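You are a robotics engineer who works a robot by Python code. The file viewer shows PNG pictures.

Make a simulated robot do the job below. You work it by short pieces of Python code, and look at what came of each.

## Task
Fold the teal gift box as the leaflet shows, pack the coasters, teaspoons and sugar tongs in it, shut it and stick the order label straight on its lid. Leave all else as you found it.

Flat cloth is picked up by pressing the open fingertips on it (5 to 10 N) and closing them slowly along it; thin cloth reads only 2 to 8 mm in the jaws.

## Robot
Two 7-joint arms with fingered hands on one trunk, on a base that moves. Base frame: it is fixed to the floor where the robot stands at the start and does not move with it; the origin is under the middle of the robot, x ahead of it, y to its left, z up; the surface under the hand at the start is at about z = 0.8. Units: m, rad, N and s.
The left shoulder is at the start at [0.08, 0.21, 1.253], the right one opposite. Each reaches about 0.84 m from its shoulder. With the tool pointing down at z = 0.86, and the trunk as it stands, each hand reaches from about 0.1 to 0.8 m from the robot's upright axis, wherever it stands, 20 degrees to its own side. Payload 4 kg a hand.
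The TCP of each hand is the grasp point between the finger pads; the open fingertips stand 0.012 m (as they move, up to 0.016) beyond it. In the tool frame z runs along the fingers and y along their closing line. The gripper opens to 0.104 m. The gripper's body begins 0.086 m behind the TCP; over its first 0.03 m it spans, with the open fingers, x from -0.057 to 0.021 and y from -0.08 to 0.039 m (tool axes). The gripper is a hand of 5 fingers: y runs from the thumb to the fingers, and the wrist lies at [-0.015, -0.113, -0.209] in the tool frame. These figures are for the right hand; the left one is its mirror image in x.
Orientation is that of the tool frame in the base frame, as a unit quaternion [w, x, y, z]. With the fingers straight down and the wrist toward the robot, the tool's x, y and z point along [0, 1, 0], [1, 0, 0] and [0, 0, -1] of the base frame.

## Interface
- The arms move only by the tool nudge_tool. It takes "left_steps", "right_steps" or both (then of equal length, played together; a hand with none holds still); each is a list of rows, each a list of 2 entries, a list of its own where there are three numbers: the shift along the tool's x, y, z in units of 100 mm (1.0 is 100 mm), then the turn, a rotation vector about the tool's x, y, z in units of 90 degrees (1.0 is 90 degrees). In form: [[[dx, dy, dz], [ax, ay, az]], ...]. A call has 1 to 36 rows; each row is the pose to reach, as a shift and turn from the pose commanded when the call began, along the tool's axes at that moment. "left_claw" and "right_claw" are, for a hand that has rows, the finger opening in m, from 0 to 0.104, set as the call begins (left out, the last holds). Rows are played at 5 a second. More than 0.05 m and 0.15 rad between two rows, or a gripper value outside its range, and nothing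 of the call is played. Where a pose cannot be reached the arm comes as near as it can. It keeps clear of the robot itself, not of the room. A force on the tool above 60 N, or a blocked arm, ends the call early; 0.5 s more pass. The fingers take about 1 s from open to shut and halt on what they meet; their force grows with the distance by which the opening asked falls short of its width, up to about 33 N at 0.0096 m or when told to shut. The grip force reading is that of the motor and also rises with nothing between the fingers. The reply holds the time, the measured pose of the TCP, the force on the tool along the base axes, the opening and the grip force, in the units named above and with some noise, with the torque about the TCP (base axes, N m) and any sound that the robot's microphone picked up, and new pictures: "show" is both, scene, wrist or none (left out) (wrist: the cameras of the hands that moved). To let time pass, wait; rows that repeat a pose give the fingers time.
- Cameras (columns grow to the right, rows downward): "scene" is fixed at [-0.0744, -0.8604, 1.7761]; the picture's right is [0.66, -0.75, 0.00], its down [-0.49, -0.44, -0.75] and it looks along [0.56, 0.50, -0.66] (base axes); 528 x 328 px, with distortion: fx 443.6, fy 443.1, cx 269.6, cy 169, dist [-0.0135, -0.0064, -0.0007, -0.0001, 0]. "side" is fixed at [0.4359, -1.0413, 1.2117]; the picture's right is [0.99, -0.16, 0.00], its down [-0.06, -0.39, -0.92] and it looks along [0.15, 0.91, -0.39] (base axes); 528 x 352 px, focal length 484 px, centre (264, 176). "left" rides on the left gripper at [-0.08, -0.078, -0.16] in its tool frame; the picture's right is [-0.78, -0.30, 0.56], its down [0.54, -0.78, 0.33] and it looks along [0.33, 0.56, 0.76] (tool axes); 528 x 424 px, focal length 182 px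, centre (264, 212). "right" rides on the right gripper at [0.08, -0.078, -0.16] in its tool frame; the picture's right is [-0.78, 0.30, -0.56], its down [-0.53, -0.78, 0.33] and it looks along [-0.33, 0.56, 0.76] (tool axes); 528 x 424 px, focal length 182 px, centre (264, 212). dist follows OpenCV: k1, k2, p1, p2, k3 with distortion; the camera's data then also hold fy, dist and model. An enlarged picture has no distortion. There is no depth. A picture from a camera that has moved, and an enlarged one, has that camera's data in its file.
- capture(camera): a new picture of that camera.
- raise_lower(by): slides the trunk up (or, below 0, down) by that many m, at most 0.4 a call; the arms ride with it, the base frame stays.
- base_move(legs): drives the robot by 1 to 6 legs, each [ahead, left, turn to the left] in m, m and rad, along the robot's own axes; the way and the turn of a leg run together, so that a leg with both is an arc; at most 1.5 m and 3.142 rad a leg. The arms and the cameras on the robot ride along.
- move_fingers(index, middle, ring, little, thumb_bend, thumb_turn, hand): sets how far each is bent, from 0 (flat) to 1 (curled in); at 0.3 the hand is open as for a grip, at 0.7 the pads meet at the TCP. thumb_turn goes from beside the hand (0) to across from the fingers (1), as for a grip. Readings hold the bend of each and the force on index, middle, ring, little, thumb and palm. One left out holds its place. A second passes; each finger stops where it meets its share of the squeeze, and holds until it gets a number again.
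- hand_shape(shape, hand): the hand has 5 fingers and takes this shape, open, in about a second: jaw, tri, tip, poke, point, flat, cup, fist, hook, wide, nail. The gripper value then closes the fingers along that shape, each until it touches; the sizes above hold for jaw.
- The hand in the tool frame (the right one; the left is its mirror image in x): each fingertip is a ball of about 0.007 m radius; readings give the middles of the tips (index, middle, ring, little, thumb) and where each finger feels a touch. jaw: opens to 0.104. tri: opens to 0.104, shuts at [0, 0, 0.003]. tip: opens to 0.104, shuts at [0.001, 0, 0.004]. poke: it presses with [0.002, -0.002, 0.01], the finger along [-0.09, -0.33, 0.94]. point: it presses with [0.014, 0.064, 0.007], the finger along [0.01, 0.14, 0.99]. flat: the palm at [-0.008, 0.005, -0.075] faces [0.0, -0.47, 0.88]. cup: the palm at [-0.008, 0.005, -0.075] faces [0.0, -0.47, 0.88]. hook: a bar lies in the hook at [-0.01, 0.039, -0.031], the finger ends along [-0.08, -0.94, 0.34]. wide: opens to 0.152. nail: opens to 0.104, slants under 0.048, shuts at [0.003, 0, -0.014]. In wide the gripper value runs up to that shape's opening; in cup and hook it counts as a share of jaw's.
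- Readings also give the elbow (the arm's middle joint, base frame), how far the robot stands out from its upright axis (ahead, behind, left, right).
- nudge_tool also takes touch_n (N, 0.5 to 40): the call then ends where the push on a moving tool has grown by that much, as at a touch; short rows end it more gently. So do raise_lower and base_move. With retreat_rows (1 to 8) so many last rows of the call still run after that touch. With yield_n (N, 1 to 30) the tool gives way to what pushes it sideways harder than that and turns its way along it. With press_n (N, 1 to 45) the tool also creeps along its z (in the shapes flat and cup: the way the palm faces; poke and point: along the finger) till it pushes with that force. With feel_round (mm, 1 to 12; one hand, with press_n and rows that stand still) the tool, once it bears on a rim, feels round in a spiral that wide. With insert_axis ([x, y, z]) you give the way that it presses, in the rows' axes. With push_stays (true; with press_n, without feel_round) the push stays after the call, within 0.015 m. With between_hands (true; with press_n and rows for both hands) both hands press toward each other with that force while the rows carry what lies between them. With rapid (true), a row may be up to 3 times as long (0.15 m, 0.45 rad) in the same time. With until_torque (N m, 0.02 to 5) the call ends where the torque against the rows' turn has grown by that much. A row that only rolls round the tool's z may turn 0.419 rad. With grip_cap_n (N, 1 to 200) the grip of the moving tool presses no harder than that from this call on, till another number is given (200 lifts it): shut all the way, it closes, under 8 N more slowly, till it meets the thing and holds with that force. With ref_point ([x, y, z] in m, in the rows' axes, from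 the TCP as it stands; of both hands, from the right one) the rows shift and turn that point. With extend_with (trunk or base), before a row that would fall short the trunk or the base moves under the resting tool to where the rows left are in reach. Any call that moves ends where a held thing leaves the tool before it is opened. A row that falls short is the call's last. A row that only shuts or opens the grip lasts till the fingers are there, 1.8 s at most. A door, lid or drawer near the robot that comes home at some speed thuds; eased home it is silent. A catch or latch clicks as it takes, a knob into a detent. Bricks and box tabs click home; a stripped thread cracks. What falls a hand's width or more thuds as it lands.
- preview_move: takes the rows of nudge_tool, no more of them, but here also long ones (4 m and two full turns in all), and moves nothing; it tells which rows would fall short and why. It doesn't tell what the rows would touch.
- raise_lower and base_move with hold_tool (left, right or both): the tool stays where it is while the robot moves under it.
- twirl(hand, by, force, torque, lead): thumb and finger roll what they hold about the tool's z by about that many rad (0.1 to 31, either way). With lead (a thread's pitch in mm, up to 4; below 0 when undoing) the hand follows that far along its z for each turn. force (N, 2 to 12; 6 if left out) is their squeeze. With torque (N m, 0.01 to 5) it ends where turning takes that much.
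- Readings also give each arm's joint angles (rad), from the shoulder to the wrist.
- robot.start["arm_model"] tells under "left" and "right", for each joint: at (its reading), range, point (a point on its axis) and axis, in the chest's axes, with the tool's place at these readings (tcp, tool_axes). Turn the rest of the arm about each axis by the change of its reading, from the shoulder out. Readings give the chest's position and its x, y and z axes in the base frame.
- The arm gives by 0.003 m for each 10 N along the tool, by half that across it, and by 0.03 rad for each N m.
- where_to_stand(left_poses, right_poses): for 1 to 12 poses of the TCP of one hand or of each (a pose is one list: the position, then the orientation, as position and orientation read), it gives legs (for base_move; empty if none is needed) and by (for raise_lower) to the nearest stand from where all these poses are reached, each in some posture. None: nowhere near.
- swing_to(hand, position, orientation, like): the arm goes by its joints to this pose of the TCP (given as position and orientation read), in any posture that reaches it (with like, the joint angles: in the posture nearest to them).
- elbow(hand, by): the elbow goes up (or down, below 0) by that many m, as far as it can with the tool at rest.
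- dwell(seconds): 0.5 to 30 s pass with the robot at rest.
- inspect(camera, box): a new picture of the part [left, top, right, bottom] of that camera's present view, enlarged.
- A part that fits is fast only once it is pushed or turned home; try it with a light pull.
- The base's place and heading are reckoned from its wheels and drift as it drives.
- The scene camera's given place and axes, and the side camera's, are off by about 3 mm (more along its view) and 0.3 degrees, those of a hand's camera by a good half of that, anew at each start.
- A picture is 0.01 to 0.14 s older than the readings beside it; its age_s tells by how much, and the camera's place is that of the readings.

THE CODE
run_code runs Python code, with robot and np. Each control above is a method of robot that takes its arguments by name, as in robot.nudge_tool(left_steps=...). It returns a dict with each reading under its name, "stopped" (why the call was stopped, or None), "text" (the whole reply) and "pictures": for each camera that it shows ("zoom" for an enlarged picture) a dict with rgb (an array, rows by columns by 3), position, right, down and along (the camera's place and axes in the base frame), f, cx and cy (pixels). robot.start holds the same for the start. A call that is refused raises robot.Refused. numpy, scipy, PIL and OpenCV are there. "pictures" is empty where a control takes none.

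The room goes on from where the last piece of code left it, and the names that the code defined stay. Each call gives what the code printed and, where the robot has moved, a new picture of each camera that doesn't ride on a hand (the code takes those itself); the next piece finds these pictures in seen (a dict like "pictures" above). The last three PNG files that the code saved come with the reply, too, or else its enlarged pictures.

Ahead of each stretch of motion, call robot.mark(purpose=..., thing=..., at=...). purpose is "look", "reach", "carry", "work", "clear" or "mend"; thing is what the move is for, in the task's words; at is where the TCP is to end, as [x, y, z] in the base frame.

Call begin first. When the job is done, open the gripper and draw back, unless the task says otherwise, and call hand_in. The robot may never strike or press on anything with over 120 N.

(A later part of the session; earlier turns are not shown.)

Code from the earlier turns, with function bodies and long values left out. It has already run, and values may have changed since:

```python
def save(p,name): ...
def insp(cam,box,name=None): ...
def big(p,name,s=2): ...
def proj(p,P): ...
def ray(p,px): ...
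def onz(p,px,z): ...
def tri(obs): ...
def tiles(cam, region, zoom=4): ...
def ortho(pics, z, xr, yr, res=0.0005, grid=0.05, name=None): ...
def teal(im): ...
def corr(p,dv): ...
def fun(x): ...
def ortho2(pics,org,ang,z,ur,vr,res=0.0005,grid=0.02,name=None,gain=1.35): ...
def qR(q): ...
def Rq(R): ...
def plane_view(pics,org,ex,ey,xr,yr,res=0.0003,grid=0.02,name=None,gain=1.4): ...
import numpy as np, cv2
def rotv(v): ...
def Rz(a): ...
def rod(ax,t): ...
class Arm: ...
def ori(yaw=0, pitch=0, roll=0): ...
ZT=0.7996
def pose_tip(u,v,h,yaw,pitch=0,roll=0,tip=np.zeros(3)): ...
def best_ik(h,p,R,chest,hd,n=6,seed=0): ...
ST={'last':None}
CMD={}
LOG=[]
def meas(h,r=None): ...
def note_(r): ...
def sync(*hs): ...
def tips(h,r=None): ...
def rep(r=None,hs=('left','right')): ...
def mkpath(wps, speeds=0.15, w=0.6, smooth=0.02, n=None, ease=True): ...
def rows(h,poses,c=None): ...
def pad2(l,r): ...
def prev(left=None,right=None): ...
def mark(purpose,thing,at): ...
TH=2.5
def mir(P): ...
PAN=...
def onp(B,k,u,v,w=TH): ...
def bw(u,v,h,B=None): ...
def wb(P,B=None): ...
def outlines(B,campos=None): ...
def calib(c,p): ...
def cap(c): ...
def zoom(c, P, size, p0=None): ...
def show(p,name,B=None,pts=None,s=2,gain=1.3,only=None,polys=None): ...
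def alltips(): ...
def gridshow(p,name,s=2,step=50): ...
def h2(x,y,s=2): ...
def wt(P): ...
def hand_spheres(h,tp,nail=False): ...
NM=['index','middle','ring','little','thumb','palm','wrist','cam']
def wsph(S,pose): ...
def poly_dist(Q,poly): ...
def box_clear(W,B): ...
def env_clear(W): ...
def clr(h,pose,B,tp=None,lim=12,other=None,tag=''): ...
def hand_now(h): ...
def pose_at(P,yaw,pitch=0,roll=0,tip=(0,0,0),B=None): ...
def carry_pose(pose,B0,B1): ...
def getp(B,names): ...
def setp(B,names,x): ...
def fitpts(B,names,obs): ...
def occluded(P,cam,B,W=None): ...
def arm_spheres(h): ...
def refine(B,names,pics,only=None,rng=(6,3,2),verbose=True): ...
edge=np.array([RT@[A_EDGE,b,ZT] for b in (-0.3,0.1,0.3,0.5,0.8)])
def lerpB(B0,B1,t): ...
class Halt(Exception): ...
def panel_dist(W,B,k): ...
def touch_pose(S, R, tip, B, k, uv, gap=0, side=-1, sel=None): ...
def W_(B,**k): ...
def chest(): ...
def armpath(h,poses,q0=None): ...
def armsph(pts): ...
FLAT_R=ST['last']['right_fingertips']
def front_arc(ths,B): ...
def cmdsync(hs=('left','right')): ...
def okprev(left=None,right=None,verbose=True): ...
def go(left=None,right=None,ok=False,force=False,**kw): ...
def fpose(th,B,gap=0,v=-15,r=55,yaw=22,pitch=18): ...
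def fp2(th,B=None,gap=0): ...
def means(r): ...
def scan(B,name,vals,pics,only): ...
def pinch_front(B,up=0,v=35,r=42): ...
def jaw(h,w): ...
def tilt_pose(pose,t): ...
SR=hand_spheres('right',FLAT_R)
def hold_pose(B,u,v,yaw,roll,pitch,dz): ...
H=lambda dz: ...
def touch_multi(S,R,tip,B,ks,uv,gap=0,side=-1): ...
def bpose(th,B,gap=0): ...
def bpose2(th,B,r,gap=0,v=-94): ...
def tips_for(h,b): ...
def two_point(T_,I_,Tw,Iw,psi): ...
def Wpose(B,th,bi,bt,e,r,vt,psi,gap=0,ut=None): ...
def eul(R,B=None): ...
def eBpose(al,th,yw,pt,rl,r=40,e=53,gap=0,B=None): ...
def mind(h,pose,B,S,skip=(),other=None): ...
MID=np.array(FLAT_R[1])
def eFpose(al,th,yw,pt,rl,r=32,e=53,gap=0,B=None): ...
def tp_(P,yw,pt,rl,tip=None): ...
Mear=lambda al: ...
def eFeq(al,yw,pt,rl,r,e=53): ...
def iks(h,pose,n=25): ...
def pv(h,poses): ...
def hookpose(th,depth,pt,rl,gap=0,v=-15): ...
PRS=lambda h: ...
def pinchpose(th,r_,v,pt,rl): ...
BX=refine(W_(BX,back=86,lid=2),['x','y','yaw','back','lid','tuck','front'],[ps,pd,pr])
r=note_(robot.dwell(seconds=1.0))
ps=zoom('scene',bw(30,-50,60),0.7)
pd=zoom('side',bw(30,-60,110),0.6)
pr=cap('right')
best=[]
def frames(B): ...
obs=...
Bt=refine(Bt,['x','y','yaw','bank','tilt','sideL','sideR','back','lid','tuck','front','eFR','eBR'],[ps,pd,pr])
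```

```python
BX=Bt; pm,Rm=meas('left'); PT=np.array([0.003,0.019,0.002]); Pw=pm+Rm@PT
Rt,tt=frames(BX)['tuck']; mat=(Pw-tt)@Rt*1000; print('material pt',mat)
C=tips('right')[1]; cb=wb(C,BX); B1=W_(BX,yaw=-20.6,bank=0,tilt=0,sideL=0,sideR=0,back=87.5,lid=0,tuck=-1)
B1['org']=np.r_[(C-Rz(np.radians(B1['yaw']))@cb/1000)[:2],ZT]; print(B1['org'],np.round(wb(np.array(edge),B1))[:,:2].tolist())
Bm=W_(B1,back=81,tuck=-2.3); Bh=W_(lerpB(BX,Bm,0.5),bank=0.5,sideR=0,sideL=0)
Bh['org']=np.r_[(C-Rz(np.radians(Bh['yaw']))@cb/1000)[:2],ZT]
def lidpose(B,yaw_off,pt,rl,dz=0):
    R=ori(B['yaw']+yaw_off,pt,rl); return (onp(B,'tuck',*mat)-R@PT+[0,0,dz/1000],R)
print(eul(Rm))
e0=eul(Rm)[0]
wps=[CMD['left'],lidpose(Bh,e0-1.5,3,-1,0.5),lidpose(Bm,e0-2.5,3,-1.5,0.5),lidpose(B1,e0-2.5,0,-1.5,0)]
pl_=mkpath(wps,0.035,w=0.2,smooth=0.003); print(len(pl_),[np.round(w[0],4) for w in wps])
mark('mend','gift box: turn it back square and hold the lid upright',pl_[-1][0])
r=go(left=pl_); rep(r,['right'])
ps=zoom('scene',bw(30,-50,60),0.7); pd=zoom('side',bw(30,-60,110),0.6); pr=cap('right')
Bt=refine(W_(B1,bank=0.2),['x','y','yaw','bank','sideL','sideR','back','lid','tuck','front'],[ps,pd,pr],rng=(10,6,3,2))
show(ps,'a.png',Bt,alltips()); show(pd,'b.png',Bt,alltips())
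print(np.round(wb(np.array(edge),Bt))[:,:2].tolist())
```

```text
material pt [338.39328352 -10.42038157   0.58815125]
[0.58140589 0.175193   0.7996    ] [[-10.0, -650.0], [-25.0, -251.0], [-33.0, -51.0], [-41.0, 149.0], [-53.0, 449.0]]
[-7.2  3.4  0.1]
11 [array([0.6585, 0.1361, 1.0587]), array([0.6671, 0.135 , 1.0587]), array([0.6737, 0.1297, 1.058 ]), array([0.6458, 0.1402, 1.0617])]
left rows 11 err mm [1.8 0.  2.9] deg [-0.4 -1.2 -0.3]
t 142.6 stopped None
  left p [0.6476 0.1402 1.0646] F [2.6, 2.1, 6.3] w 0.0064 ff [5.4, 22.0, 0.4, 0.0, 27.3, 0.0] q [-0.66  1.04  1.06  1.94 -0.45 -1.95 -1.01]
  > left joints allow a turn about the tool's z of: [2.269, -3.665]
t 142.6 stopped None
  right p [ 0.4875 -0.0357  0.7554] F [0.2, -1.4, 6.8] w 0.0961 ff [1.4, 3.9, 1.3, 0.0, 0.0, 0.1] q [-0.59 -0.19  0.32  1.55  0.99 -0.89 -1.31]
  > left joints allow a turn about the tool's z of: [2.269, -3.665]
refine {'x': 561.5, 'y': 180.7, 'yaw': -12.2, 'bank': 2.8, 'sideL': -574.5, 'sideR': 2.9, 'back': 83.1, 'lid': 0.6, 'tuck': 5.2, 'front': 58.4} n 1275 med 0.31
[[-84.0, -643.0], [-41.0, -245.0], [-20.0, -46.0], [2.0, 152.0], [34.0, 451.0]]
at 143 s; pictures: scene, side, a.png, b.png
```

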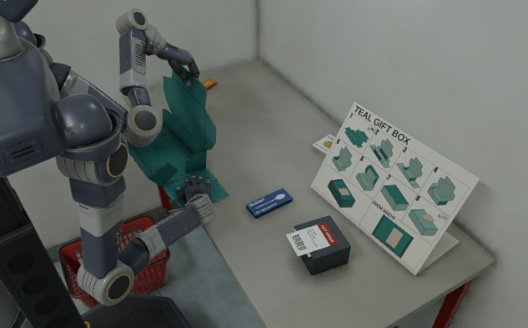

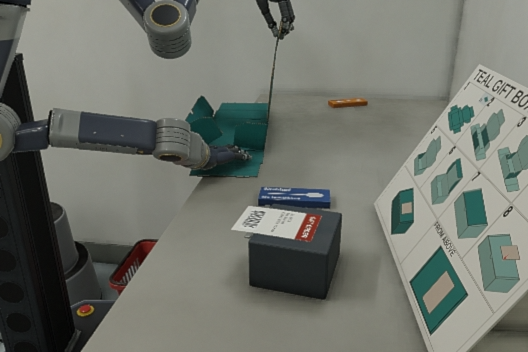

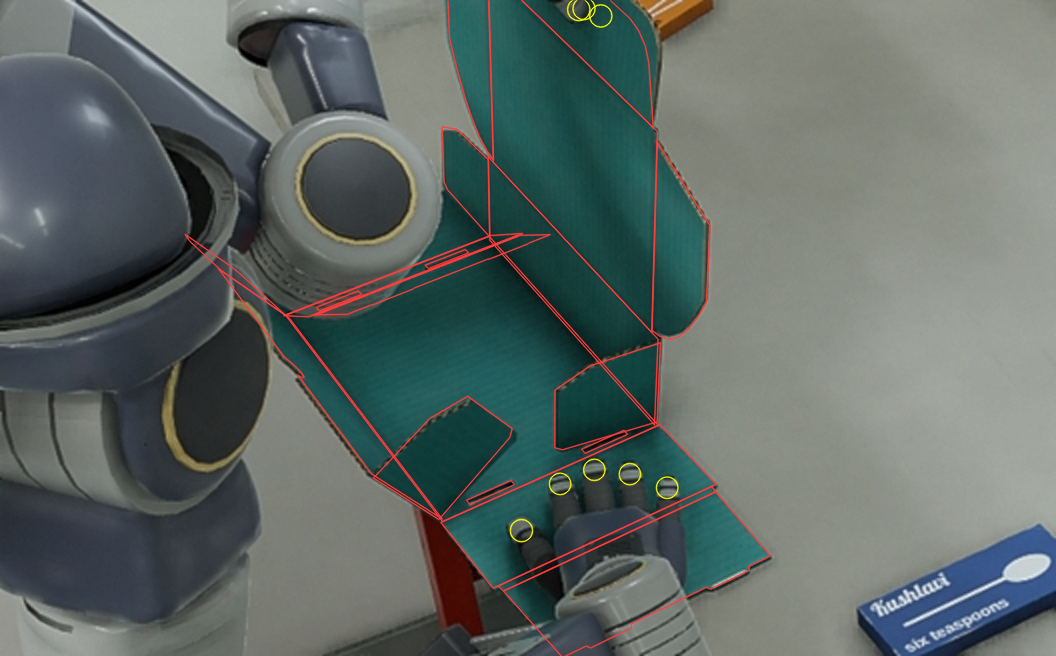

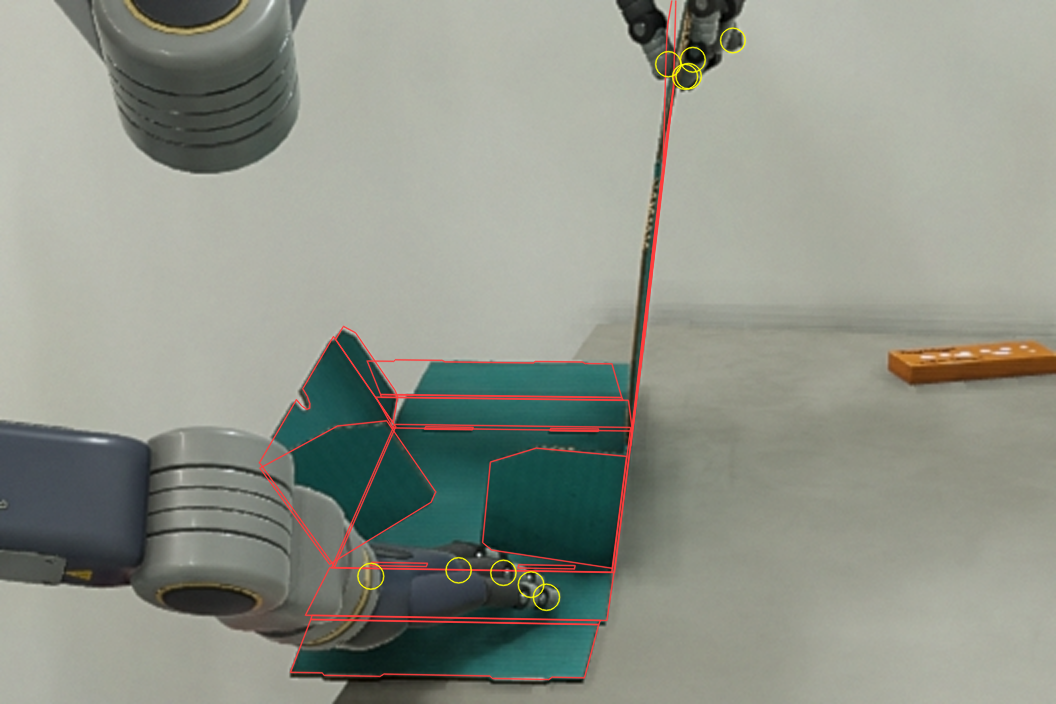

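```python
r=ST['last']; print(np.round(np.array(r['left_fingertips'])*1000),r['left_touch'],r['left_moment'],r['left_bend'])
for l in LOG[-6:]: print(l['time'],l['left_moment'],l['left_ft_force'],l['left_finger forces'])
BX=refine(W_(Bt,sideL=-1,tuck=-2),['x','y','yaw','bank','back','lid','front'],[ps,pd,pr],rng=(3,2))
print(np.round(wb(tips('left')),1), eul(meas('left')[1]))
pl=cap('left'); show(pl,'a.png',BX,tips('left'))
z=zoom('scene',meas('left')[0],0.25); show(z,'b.png',BX,tips('left'))
```

```text
[[ -5.  28.   4.]
 [ 12.  20.   6.]
 [ 27.  19.  -2.]
 [ 42.  38. -11.]
 [ -3.  15.  -2.]] [[-0.0059, 0.0231, 0.003], [0.0114, 0.0168, 0.0057], [0.026, 0.0135, -0.0021], None, [-0.0011, 0.0196, -0.0017]] [-0.18, -0.27, -0.12] [0.54, 0.59, 0.62, 0.47, 0.7, 1.0]
125.0 [-0.02, 0.03, -0.02] [0.3, -0.3, -0.5] [0.1, 0.0, 0.1, 0.0, 0.1, 0.1]
128.3 [-0.01, -0.01, -0.02] [-0.5, 0.9, 1.2] [0.1, 0.0, 0.0, 0.0, 0.0, 0.1]
132.9 [-0.03, 0.01, -0.01] [-0.8, -0.1, 0.4] [0.7, 0.0, 0.1, 0.0, 0.0, 0.0]
135.0 [0.0, 0.02, -0.01] [0.2, 0.3, 0.8] [0.0, 0.0, 0.0, 0.6, 0.0, 0.0]
139.8 [-0.15, -0.16, -0.27] [2.4, 2.5, 5.5] [4.5, 18.5, 1.5, 1.1, 25.3, 0.1]
142.6 [-0.18, -0.27, -0.12] [2.6, 2.1, 6.3] [5.4, 22.0, 0.4, 0.0, 27.3, 0.0]
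refine {'x': 561.3, 'y': 180.5, 'yaw': -12.1, 'bank': 2.7, 'back': 82.9, 'lid': 0.8, 'front': 58.4} n 1275 med 0.36
[[117.7 -34.9 261.5]
 [115.5 -16.6 258.9]
 [119.5  -1.5 266.3]
 [141.9   6.7 276. ]
 [106.3 -28.5 267.1]] [-18.5   1.3  -1.2]
at 143 s; pictures: a.png, b.png
```

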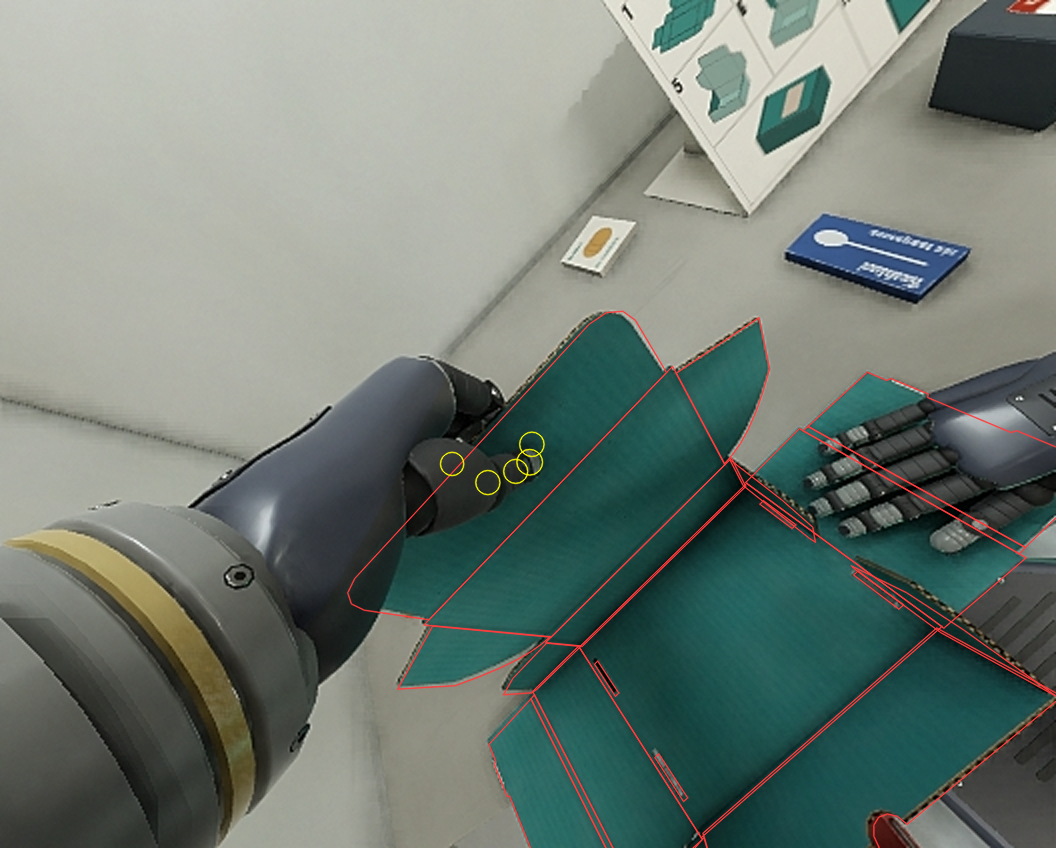

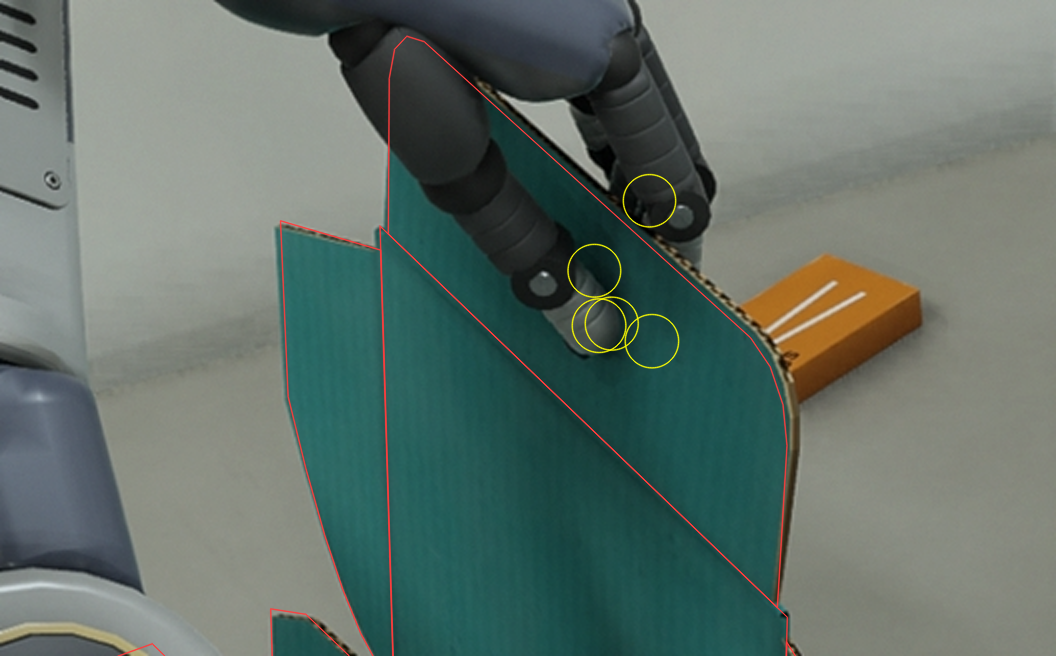

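```python
pm,Rm=meas('left'); Pw=pm+Rm@PT; Rt,tt=frames(W_(BX,tuck=-3))['tuck']; mat=(Pw-tt)@Rt*1000; print(mat)
B0=W_(BX,tuck=-3,bank=0,sideL=0,sideR=0); B1=W_(B0,back=87,lid=1.5)
wps=[CMD['left'],lidpose(B0,-19,2.5,0.5,-4),lidpose(B1,-19,4,0.5,-4.5)]
pl_=mkpath(wps,0.025,w=0.2,smooth=0.002); print(len(pl_),[np.round(w[0],4) for w in wps])
mark('work','gift box: press it level and hold the lid upright',pl_[-1][0])
r=go(left=pl_+[pl_[-1]]*2); print(r['left_moment']); rep(r,['right'])
def look3(P=(30,-50,60),s1=0.7,s2=0.6):
    return zoom('scene',bw(*P),s1),zoom('side',bw(P[0],P[1],P[2]+50),s2),cap('right'),cap('left')
ps,pd,pr,pl=look3()
Bt=refine(W_(B1,bank=0.2),['x','y','yaw','bank','back','lid','front'],[ps,pd,pr,pl],rng=(8,5,3,2))
show(ps,'a.png',Bt,alltips()); show(pd,'b.png',Bt,alltips())
print(np.round(wb(np.array(edge),Bt))[:,:2].tolist())
```

```text
[338.66108209 -12.35310166  -0.39155612]
9 [array([0.6458, 0.1402, 1.0617]), array([0.6502, 0.1522, 1.0552]), array([0.6301, 0.1566, 1.056 ])]
left rows 11 err mm [-0.1 -2.1  4.8] deg [-0.2 -0.7 -0.4]
t 145.3 stopped None
  left p [0.63   0.1545 1.0608] F [1.2, -1.5, 10.6] w 0.0065 ff [6.0, 22.7, 0.3, 0.0, 29.0, 0.1] q [-0.67  0.98  1.12  2.05 -0.36 -1.96 -1.09]
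  > left joints allow a turn about the tool's z of: [1.745, -4.014]
[-0.24, -0.28, -0.22]
t 145.3 stopped None
  right p [ 0.4873 -0.0358  0.7556] F [-0.1, -0.9, 6.2] w 0.0001 ff [1.4, 3.3, 1.7, 0.0, 0.0, 0.0] q [-0.59 -0.19  0.32  1.54  0.99 -0.89 -1.31]
  > left joints allow a turn about the tool's z of: [1.745, -4.014]
refine {'x': 560.8, 'y': 180.2, 'yaw': -12.2, 'bank': 0.1, 'back': 86.2, 'lid': 2.8, 'front': 58.6} n 1508 med 0.4
[[-84.0, -642.0], [-41.0, -245.0], [-19.0, -46.0], [2.0, 153.0], [35.0, 451.0]]
at 145 s; pictures: scene, side, a.png, b.png
```

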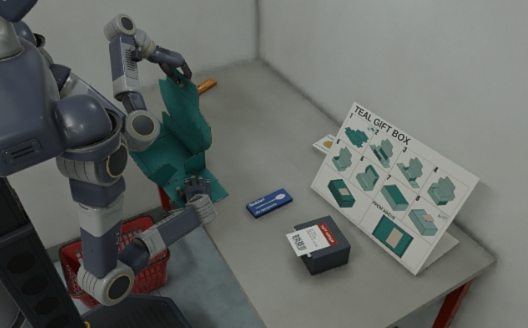

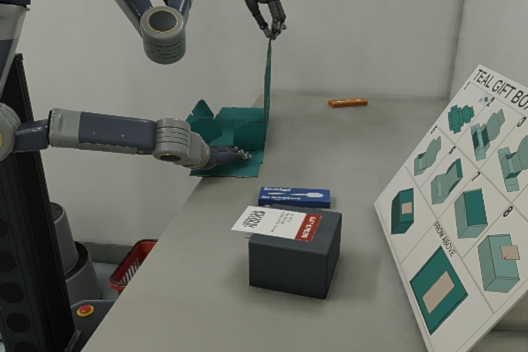

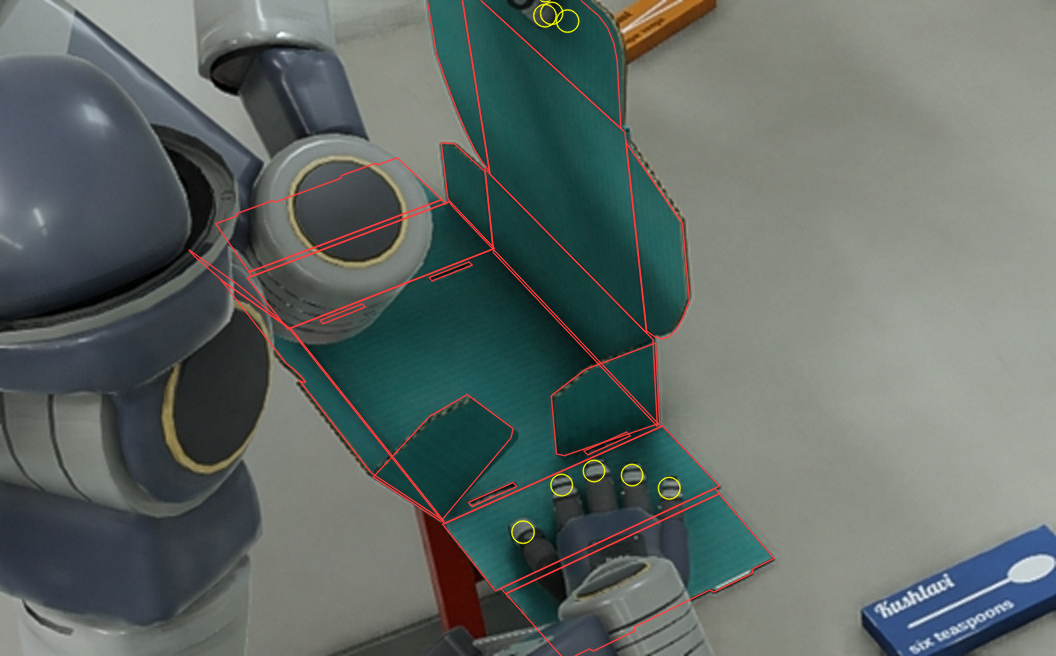

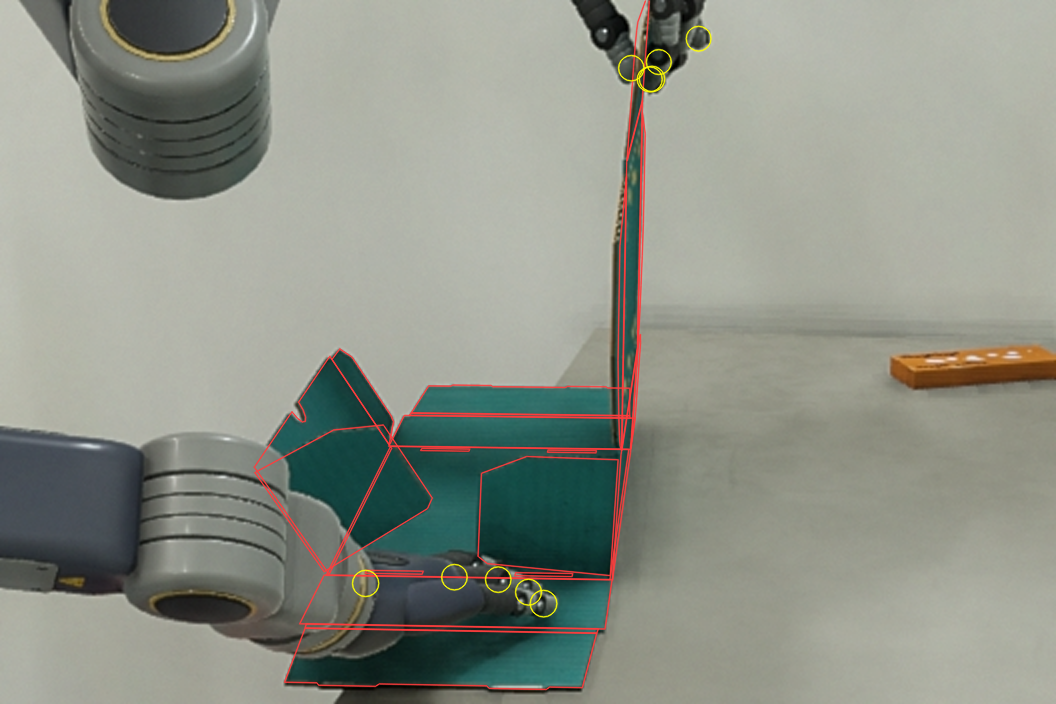

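```python
BX=W_(Bt,bank=0,sideL=0,sideR=0,tuck=-4); cmdsync()
LH=np.vstack([hand_now('left'),arm_spheres('left')])
def earpress(th,gap,yw=82,pt=31,e=30,over=22):
    Bk=W_(BX,front=th); P=onp(Bk,'eFR',-79.3-69,-120-e,TH/2); rl=-(90-th-3.4)+3
    R=ori(BX['yaw']+yw,pt,rl); n=np.array([-np.cos(np.radians(th)),0,np.sin(np.radians(th))])@Rz(np.radians(BX['yaw'])).T; P=P+over*(bw(0,1,0)-bw(0,0,0)); s=0.05
    for i in range(30):
        pose=(P+n*s-R@MID,R); d,f,L=panel_dist(wsph(SR,pose),Bk,'eFR'); s-=(d-gap)/1000*0.9 if gap>=0 else d/1000*0.9
    if gap<0: pose=(pose[0]+n*gap/1000,R)
    return pose,NM[f],np.round(-L[:2]-[79.3,120])
for th,g in [(58.6,10),(58.6,0),(66,-2),(75,-3),(83,-4),(90,-4)]:
    pose,f,L=earpress(th,g); print(th,f,L,np.round(wb(pose[0]+pose[1]@MID)),end=''); clr('right',pose,W_(BX,front=th),FLAT_R,lim=25,other=LH)
EPs=[earpress(th,g)[0] for th,g in [(58.6,10),(66,-2),(75,-3),(83,-4),(90,-4)]]
print(eul(CMD['right'][1]),np.round(wb(tips('right'))))
wps=[CMD['right'],tp_((15,-150,30),70,18,-2),tp_((-55,-148,92),78,28,-18),tp_((-88,-125,97),82,31,-24)]+EPs
pr_=mkpath(wps,[0.08,0.14,0.1,0.08,0.05,0.04,0.04,0.04],w=0.6,smooth=0.005); print(len(pr_),okprev(right=pr_))
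print(['%.0f %s %s'%mind('right',p,BX,SR,other=LH) for p in pr_])
```

```text
58.6 ring [84. 48.] [-99. -95.  90.] front:index 8 eFR:ring 10
58.6 ring [74. 48.] [-93. -95.  81.] front:index -2 eFR:ring -0
66 ring [73. 49.] [-82. -95.  81.] front:index -3 eFR:ring -2
75 ring [72. 50.] [-69. -95.  78.] front:index -3 eFR:ring -3
83 ring [74. 50.] [-58. -95.  75.] eFR:ring -4 front:index -3
90 ring [74. 51.] [-49. -95.  71.] eFR:ring -3 front:index -2 eBR:little 17
[67.7 16.   0. ] [[  -5. -143.   10.]
 [  19. -142.    8.]
 [  37. -160.    8.]
 [  48. -190.   13.]
 [ -48. -175.   18.]]
15 True
['-5 sideR index', '11 sideR index', '26 eBR middle', '28 eFR middle', '25 eFR middle', '16 eFR middle', '11 eFR middle', '10 front index', '7 front index', '0 eFR ring', '-6 eFR ring', '-7 eFR ring', '-7 eFR middle', '-7 eFR middle', '-7 eFR middle']
at 145 s; pictures: scene, side
```

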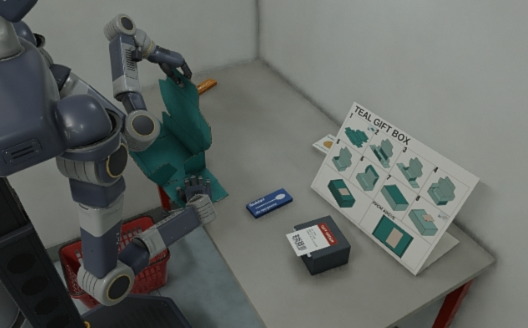

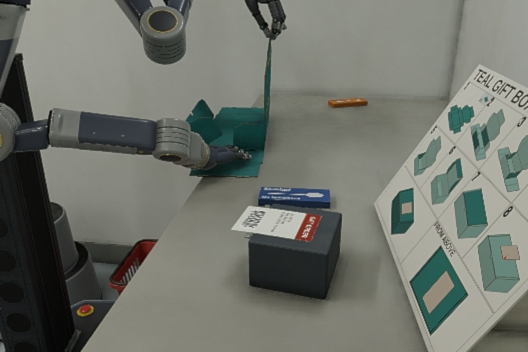

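```python
def earpress(th,gap,yw=82,pt=31,e=37,over=22):
    Bk=W_(BX,front=th); P=onp(Bk,'eFR',-79.3-69,-120-e,TH/2); rl=-(90-th-3.4)+9
    R=ori(BX['yaw']+yw,pt,rl); n=np.array([-np.cos(np.radians(th)),0,np.sin(np.radians(th))])@Rz(np.radians(BX['yaw'])).T; P=P+over*(bw(0,1,0)-bw(0,0,0)); s=0.05
    for i in range(30):
        pose=(P+n*s-R@MID,R); d,f,L=panel_dist(wsph(SR,pose),Bk,'eFR'); s-=(d-max(gap,0.2))/1000*0.9
    if gap<0: pose=(pose[0]+n*gap/1000,R)
    return pose,NM[f],np.round(-L[:2]-[79.3,120])
T=[(58.6,10),(66,-2),(75,-3),(83,-4),(90,-4.5)]
for th,g in T:
    pose,f,L=earpress(th,g); print(th,f,L,np.round(wb(pose[0]+pose[1]@MID)),end=''); clr('right',pose,W_(BX,front=th),FLAT_R,lim=25,other=LH)
EPs=[earpress(th,g)[0] for th,g in T]
wps=[CMD['right'],tp_((15,-150,30),70,18,-2),tp_((-52,-148,94),78,28,-14),tp_((-82,-125,100),82,31,-19)]+EPs
pr_=mkpath(wps,[0.07,0.13,0.09,0.07,0.04,0.035,0.035,0.03],w=0.6,smooth=0.004)
mark('mend','front wall of the gift box: set it upright again',pr_[-1][0])
r=go(right=pr_+[pr_[-1]]*2); rep(r,['left']); print(r['left_moment'],r['right_touch'])
ps,pd,pr,pl=look3()
Bt=scan(BX,'front',np.arange(60,96,1.),[ps,pd,pr,pl],['front','eFL','eFR'])
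Bt=refine(Bt,['x','y','yaw','back','lid','front','eFR'],[ps,pd,pr,pl],rng=(8,5,3,2))
show(ps,'a.png',Bt,alltips()); show(pd,'b.png',Bt,alltips())
```

```text
58.6 ring [83. 55.] [-93. -95.  95.] eFR:ring 10 front:index 13
66 ring [70. 56.] [-75. -95.  83.] eFR:ring -2 front:index 4
75 ring [72. 57.] [-62. -95.  80.] eFR:ring -2 front:index 5
83 ring [71. 58.] [-51. -95.  75.] eFR:ring -3 front:index 5 eBR:little 19
90 ring [70. 59.] [-42. -95.  69.] eFR:ring -3 front:index 6 eBR:little 8
right rows 19 err mm [2.3 0.3 3. ] deg [ 0.5 -0.1 -0.4]
t 149.6 stopped None
  right p [0.4595 0.0247 0.8033] F [2.5, -0.5, 4.5] w 0.0959 ff [0.1, 0.0, 5.7, 0.0, 0.0, 0.0] q [-0.59 -0.04  0.38  1.41  1.26 -1.32 -1.49]
  > right joints allow a turn about the tool's z of: [2.094, -2.094]
t 149.6 stopped None
  left p [0.6303 0.1549 1.0604] F [1.4, -1.0, 10.6] w 0.0066 ff [4.6, 22.9, 0.3, 0.0, 27.7, 0.1] q [-0.67  0.98  1.13  2.06 -0.36 -1.96 -1.09]
  > right joints allow a turn about the tool's z of: [2.094, -2.094]
[-0.21, -0.31, -0.18] [None, None, [-0.0309, 0.0817, -0.0293], None, None]
scan front 93.0 21.5 median 16.4
refine {'x': 560.9, 'y': 179.9, 'yaw': -12.1, 'back': 86.9, 'lid': 1.6, 'front': 93.8, 'eFR': 96.0} n 1480 med 0.47
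at 150 s; pictures: scene, side, a.png, b.png
```

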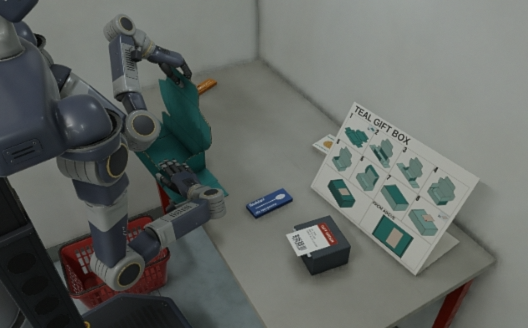

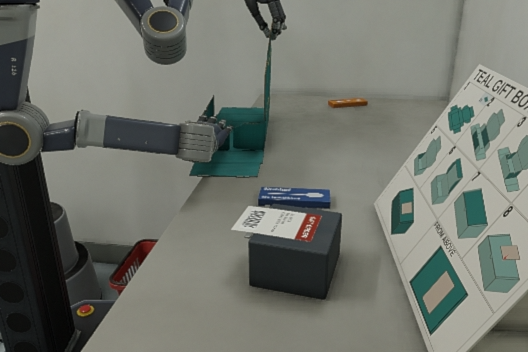

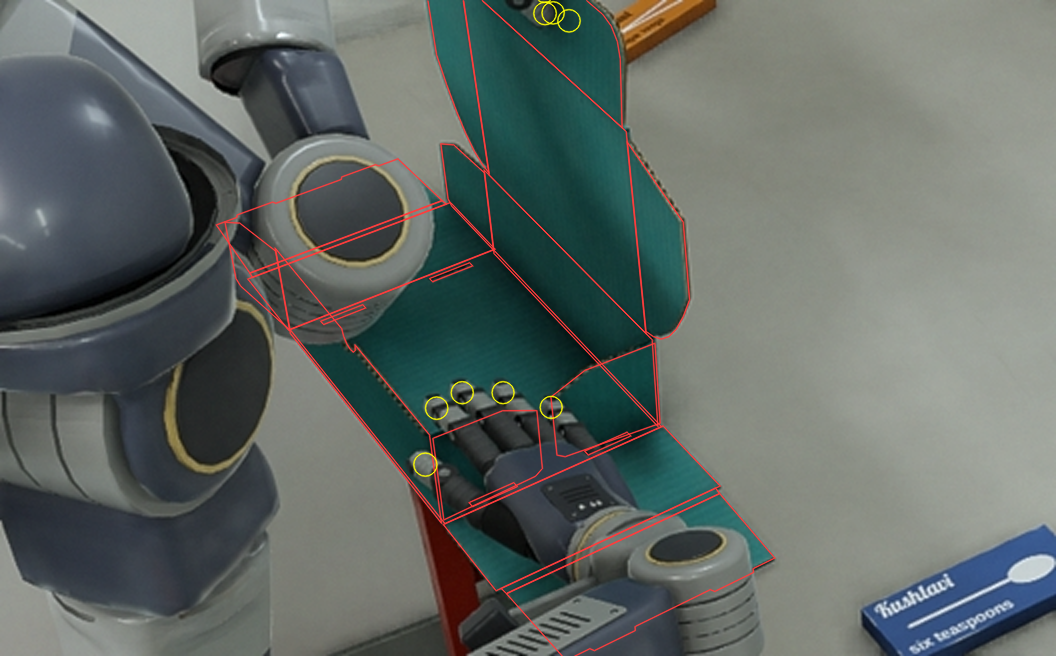

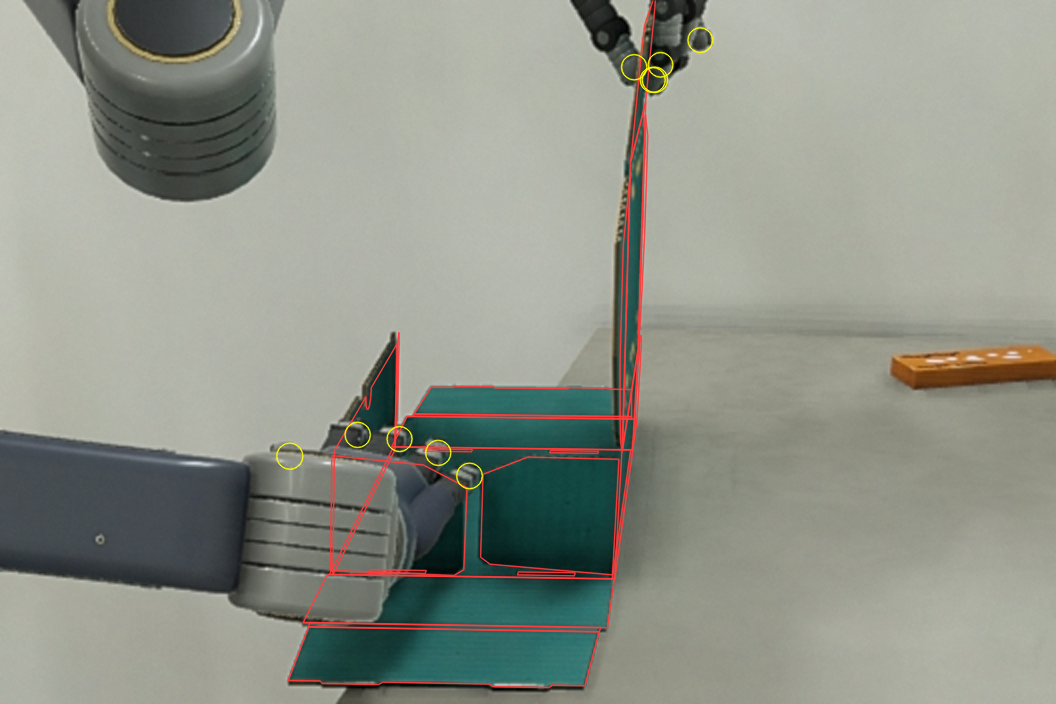

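```python
BX=W_(Bt,front=76)
UND=tp_((-62,-258,-17),36,30,0)
wps=[CMD['right'],tp_((-56,-112,92),80,31,-4),tp_((-64,-190,88),66,30,-2),tp_((-100,-280,34),42,30,0),tp_((-100,-285,-17),36,30,0),UND]
p1=mkpath(wps,[0.07,0.14,0.15,0.11,0.07],w=0.6,smooth=0.007); print(len(p1),okprev(right=p1))
print(['%.0f %s %s'%mind('right',p,BX,SR,other=LH) for p in p1])
def sidepose(s,u,yw,pt,rad=130,gap=0,S=None,tip=None,B=None):
    B=B or BX; return touch_pose(SR if S is None else S,ori(B['yaw']+yw,pt,0),MID if tip is None else tip,W_(B,sideR=s),'innerR',(u,-123-rad),gap)
T=[(4,-62,36,30,134),(11,-60,38,30,134),(14,-30,50,30,132),(20,-8,64,30,130),(32,2,76,30,130),(48,3,84,30,130),(65,3,88,30,130)]
for s,u,yw,pt,rad in T:
    pose,f,L=sidepose(s,u,yw,pt,rad); print(s,f,L,np.round(wb(pose[0]+pose[1]@MID)),end=''); clr('right',pose,W_(BX,sideR=s),FLAT_R,lim=25,other=LH)
p2=mkpath([UND]+[sidepose(*t)[0] for t in T],0.08,w=0.5,smooth=0.004); print(len(p2),pv('right',(p1+p2)[1::2]))
print([ (round(e,4),np.round(q,2).tolist()) for q,e,_ in armpath('right',p1+p2)][::5])
```

```text
16 True
['-7 eFR ring', '-2 eFR ring', '5 eFR index', '15 eFR middle', '38 eFR middle', '63 eFR index', '63 innerR index', '48 innerR ring', '37 innerR ring', '28 innerR middle', '21 innerR middle', '23 innerR middle', '15 innerR middle', '10 innerR middle', '6 innerR middle', '5 table ring']
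4 middle [ -78. -269.] [ -62. -258.   -2.] innerR:middle 0 table:ring 5
11 middle [ -75. -270.] [ -60. -257.   16.] innerR:middle 0 table:ring 11
14 index [ -73. -276.] [ -30. -255.   16.] innerR:index 0 table:middle 9
20 index [ -44. -280.] [  -8. -249.   35.] innerR:index 0 table:palm 21
32 middle [   2. -253.] [   2. -238.   63.] innerR:middle 0
48 middle [   3. -253.] [   3. -216.   92.] innerR:middle 0
65 middle [   3. -253.] [   3. -185.  116.] innerR:middle 0
16 ['every row is in reach']
[(np.float64(0.0), [-0.59, -0.08, 0.38, 1.45, 1.26, -1.27, -1.5]), (np.float64(0.0), [-0.5, -0.6, 0.25, 1.83, 1.47, -0.79, -1.67]), (np.float64(0.0), [0.0, -0.84, 0.08, 1.57, 2.02, -0.74, -2.39]), (np.float64(0.0), [0.07, -0.72, -0.04, 1.48, 2.01, -0.63, -2.41]), (np.float64(0.0), [-0.31, -0.62, 0.2, 1.59, 1.79, -0.67, -2.02]), (np.float64(0.0), [-0.73, -0.26, 0.82, 1.49, 1.42, -1.28, -1.73]), (np.float64(0.0), [-0.8, 0.1, 1.04, 1.5, 1.08, -1.7, -1.65])]
at 150 s; pictures: scene, side
```

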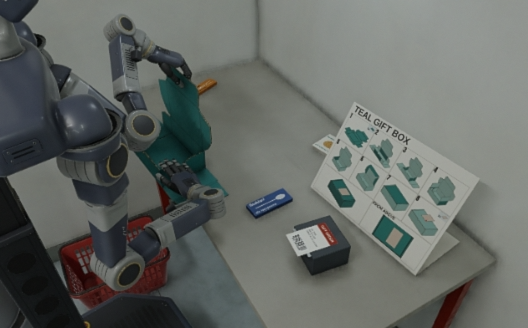

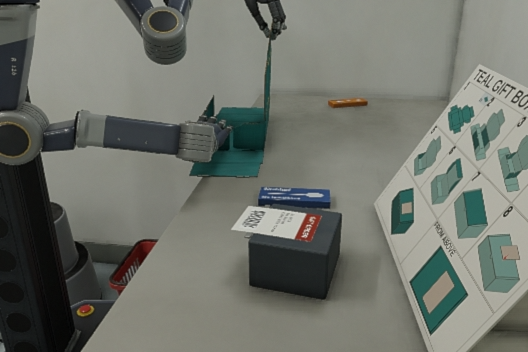

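```python
UND=tp_((-63,-258,-17),36,30,0); wps[-1]=UND
p1=mkpath(wps,[0.06,0.13,0.15,0.11,0.06],w=0.6,smooth=0.007)
mark('reach','right side wall of the gift box',UND[0])
r=go(right=p1); rep(r,['left'])
ps,pd,pr,pl=look3((0,-120,30),0.6,0.5)
Bt=scan(BX,'front',np.arange(55,96,1.),[ps,pd,pr,pl],['front','eFL','eFR'])
Bt=refine(Bt,['x','y','yaw','back','lid','front','eFR','eBR'],[ps,pd,pr,pl],rng=(6,3,2))
show(ps,'a.png',Bt,alltips()); show(pd,'b.png',Bt,alltips()); show(pr,'c.png',Bt,alltips(),polys=[edge])
```

```text
right rows 17 err mm [-0.   0.5  0.6] deg [0.  0.  0.1]
t 153.4 stopped None
  right p [ 0.3654 -0.082   0.714 ] F [-0.4, -0.5, 0.6] w 0.0001 ff [0.0, 0.1, 0.1, 0.2, 0.0, 0.0] q [ 0.11 -0.73 -0.05  1.49  1.98 -0.65 -2.41]
  > right joints allow a turn about the tool's z of: [0.349, -3.84]
t 153.4 stopped None
  left p [0.6306 0.1564 1.06  ] F [1.7, -0.8, 10.2] w 0.0058 ff [5.2, 22.0, 1.1, 0.0, 28.4, 0.0] q [-0.67  0.99  1.13  2.06 -0.36 -1.96 -1.09]
  > right joints allow a turn about the tool's z of: [0.349, -3.84]
scan front 73.0 17.2 median 12.7
refine {'x': 560.8, 'y': 180.2, 'yaw': -12.1, 'back': 85.4, 'lid': 4.5, 'front': 73.4, 'eFR': 84.3, 'eBR': 88.9} n 1679 med 0.46
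at 153 s; pictures: scene, side, a.png, b.png, c.png
```

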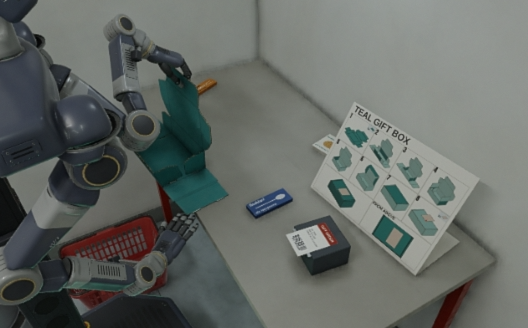

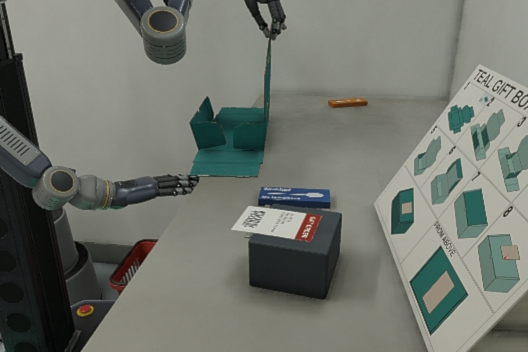

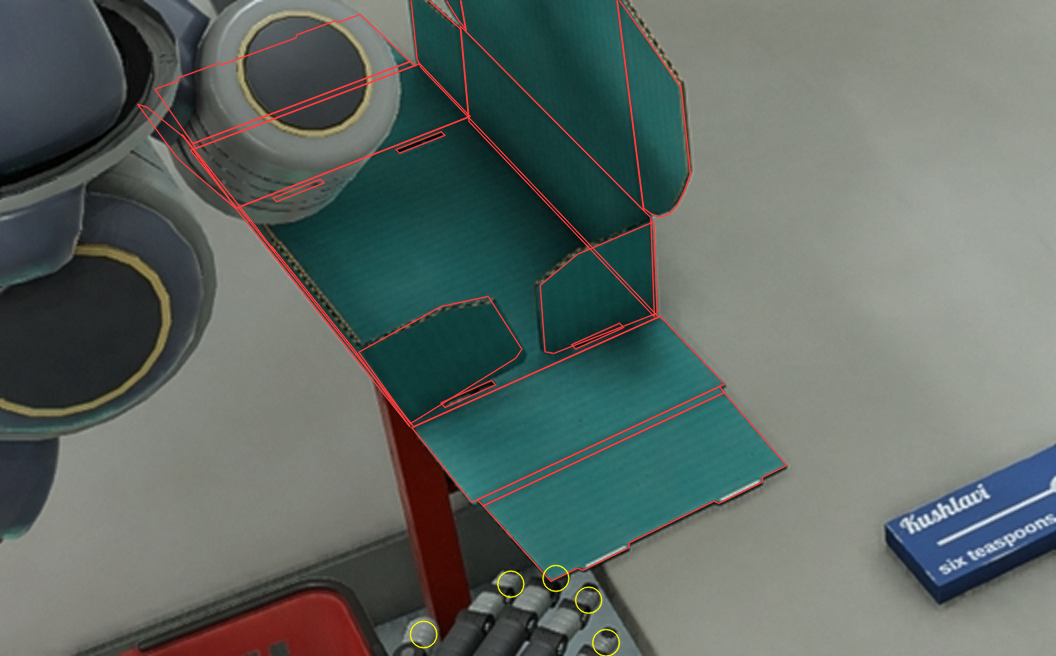

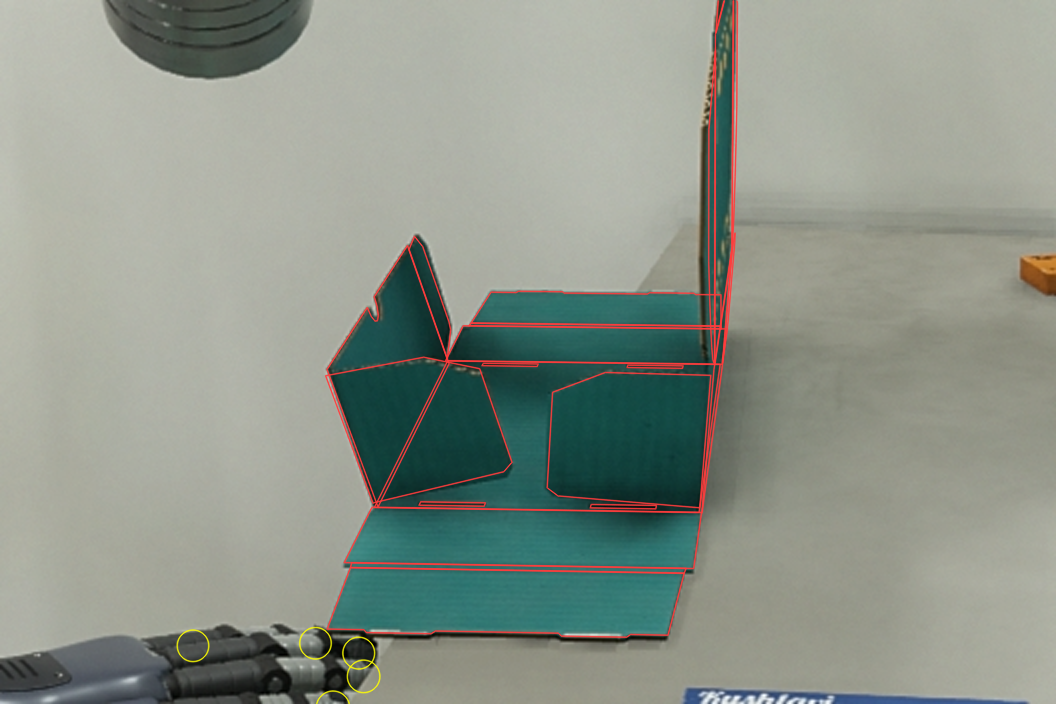

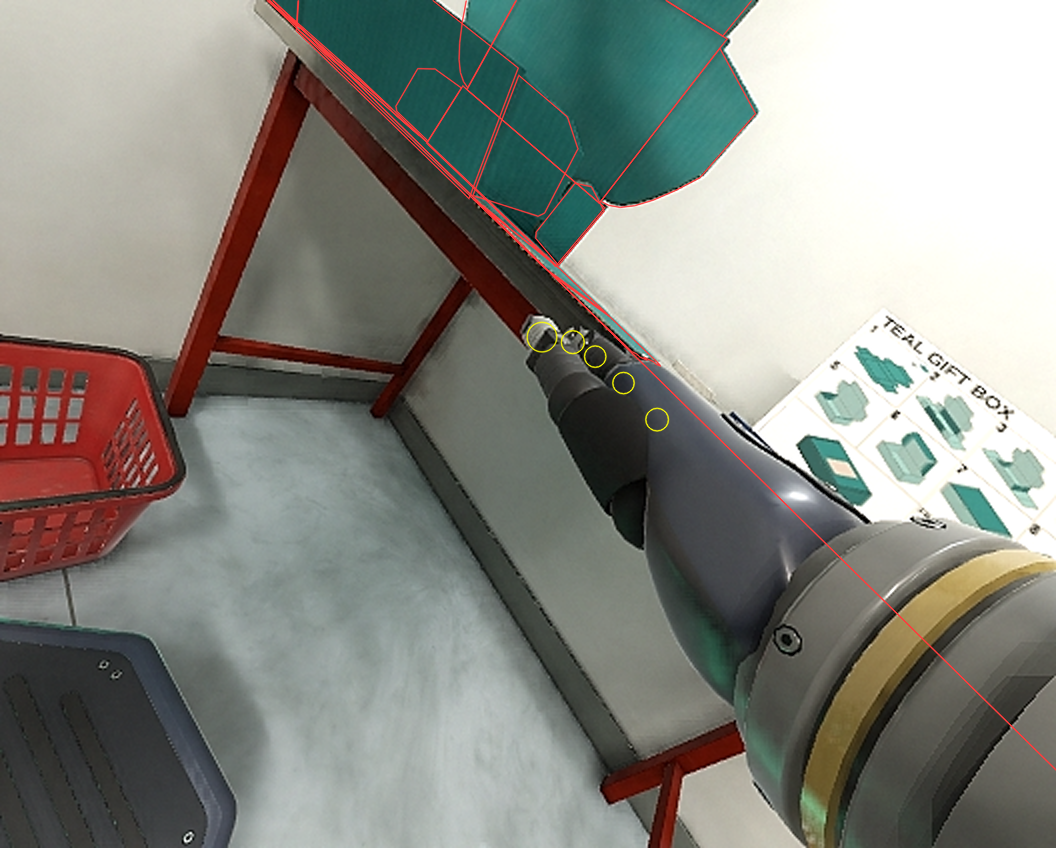

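```python
BX=Bt
T=[(4,-63,36,30,134),(11,-61,38,30,134),(15,-32,50,30,132),(21,-10,62,30,130),(32,0,74,30,130),(48,3,81,29,130),(65,3,84,28,130)]
p2=mkpath([CMD['right']]+[sidepose(*t)[0] for t in T],[0.04,0.05,0.07,0.07,0.08,0.08,0.08],w=0.5,smooth=0.004); print(len(p2))
mark('work','right side wall of the gift box',p2[-1][0])
r=go(right=p2); rep(r,['left']); print(r['right_touch'])
ps,pd,pr,pl=look3((0,-120,50),0.6,0.5)
Bt=refine(W_(BX,sideR=63,stripR=2,innerR=2),['x','y','yaw','back','lid','front','sideR','innerR'],[ps,pd,pr,pl],rng=(8,5,3,2))
show(ps,'a.png',Bt,alltips()); show(pr,'b.png',Bt,alltips()); show(pl,'c.png',Bt,alltips())
```

```text
18
right rows 18 err mm [ 0.5  0.7 -0.8] deg [ 0.1  0.1 -0.2]
t 157.4 stopped None
  right p [ 0.4887 -0.0782  0.848 ] F [-0.7, -0.3, -1.1] w 0.0001 ff [0.0, 1.0, 0.0, 0.0, 0.0, 0.0] q [-0.7  -0.02  0.83  1.6   1.15 -1.56 -1.54]
  > right joints allow a turn about the tool's z of: [2.967, -0.698]
t 157.4 stopped None
  left p [0.6308 0.1563 1.06  ] F [2.3, 0.2, 11.9] w 0.0058 ff [5.3, 21.9, 1.1, 0.0, 28.4, 0.1] q [-0.67  0.99  1.13  2.06 -0.36 -1.96 -1.09]
  > right joints allow a turn about the tool's z of: [2.967, -0.698]
[None, [-0.006, 0.1148, -0.0206], None, None, None]
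refine {'x': 561.1, 'y': 180.0, 'yaw': -12.2, 'back': 87.3, 'lid': 1.4, 'front': 71.9, 'sideR': 63.5, 'innerR': 5.1} n 1226 med 0.47
at 157 s; pictures: scene, side, a.png, b.png, c.png
```

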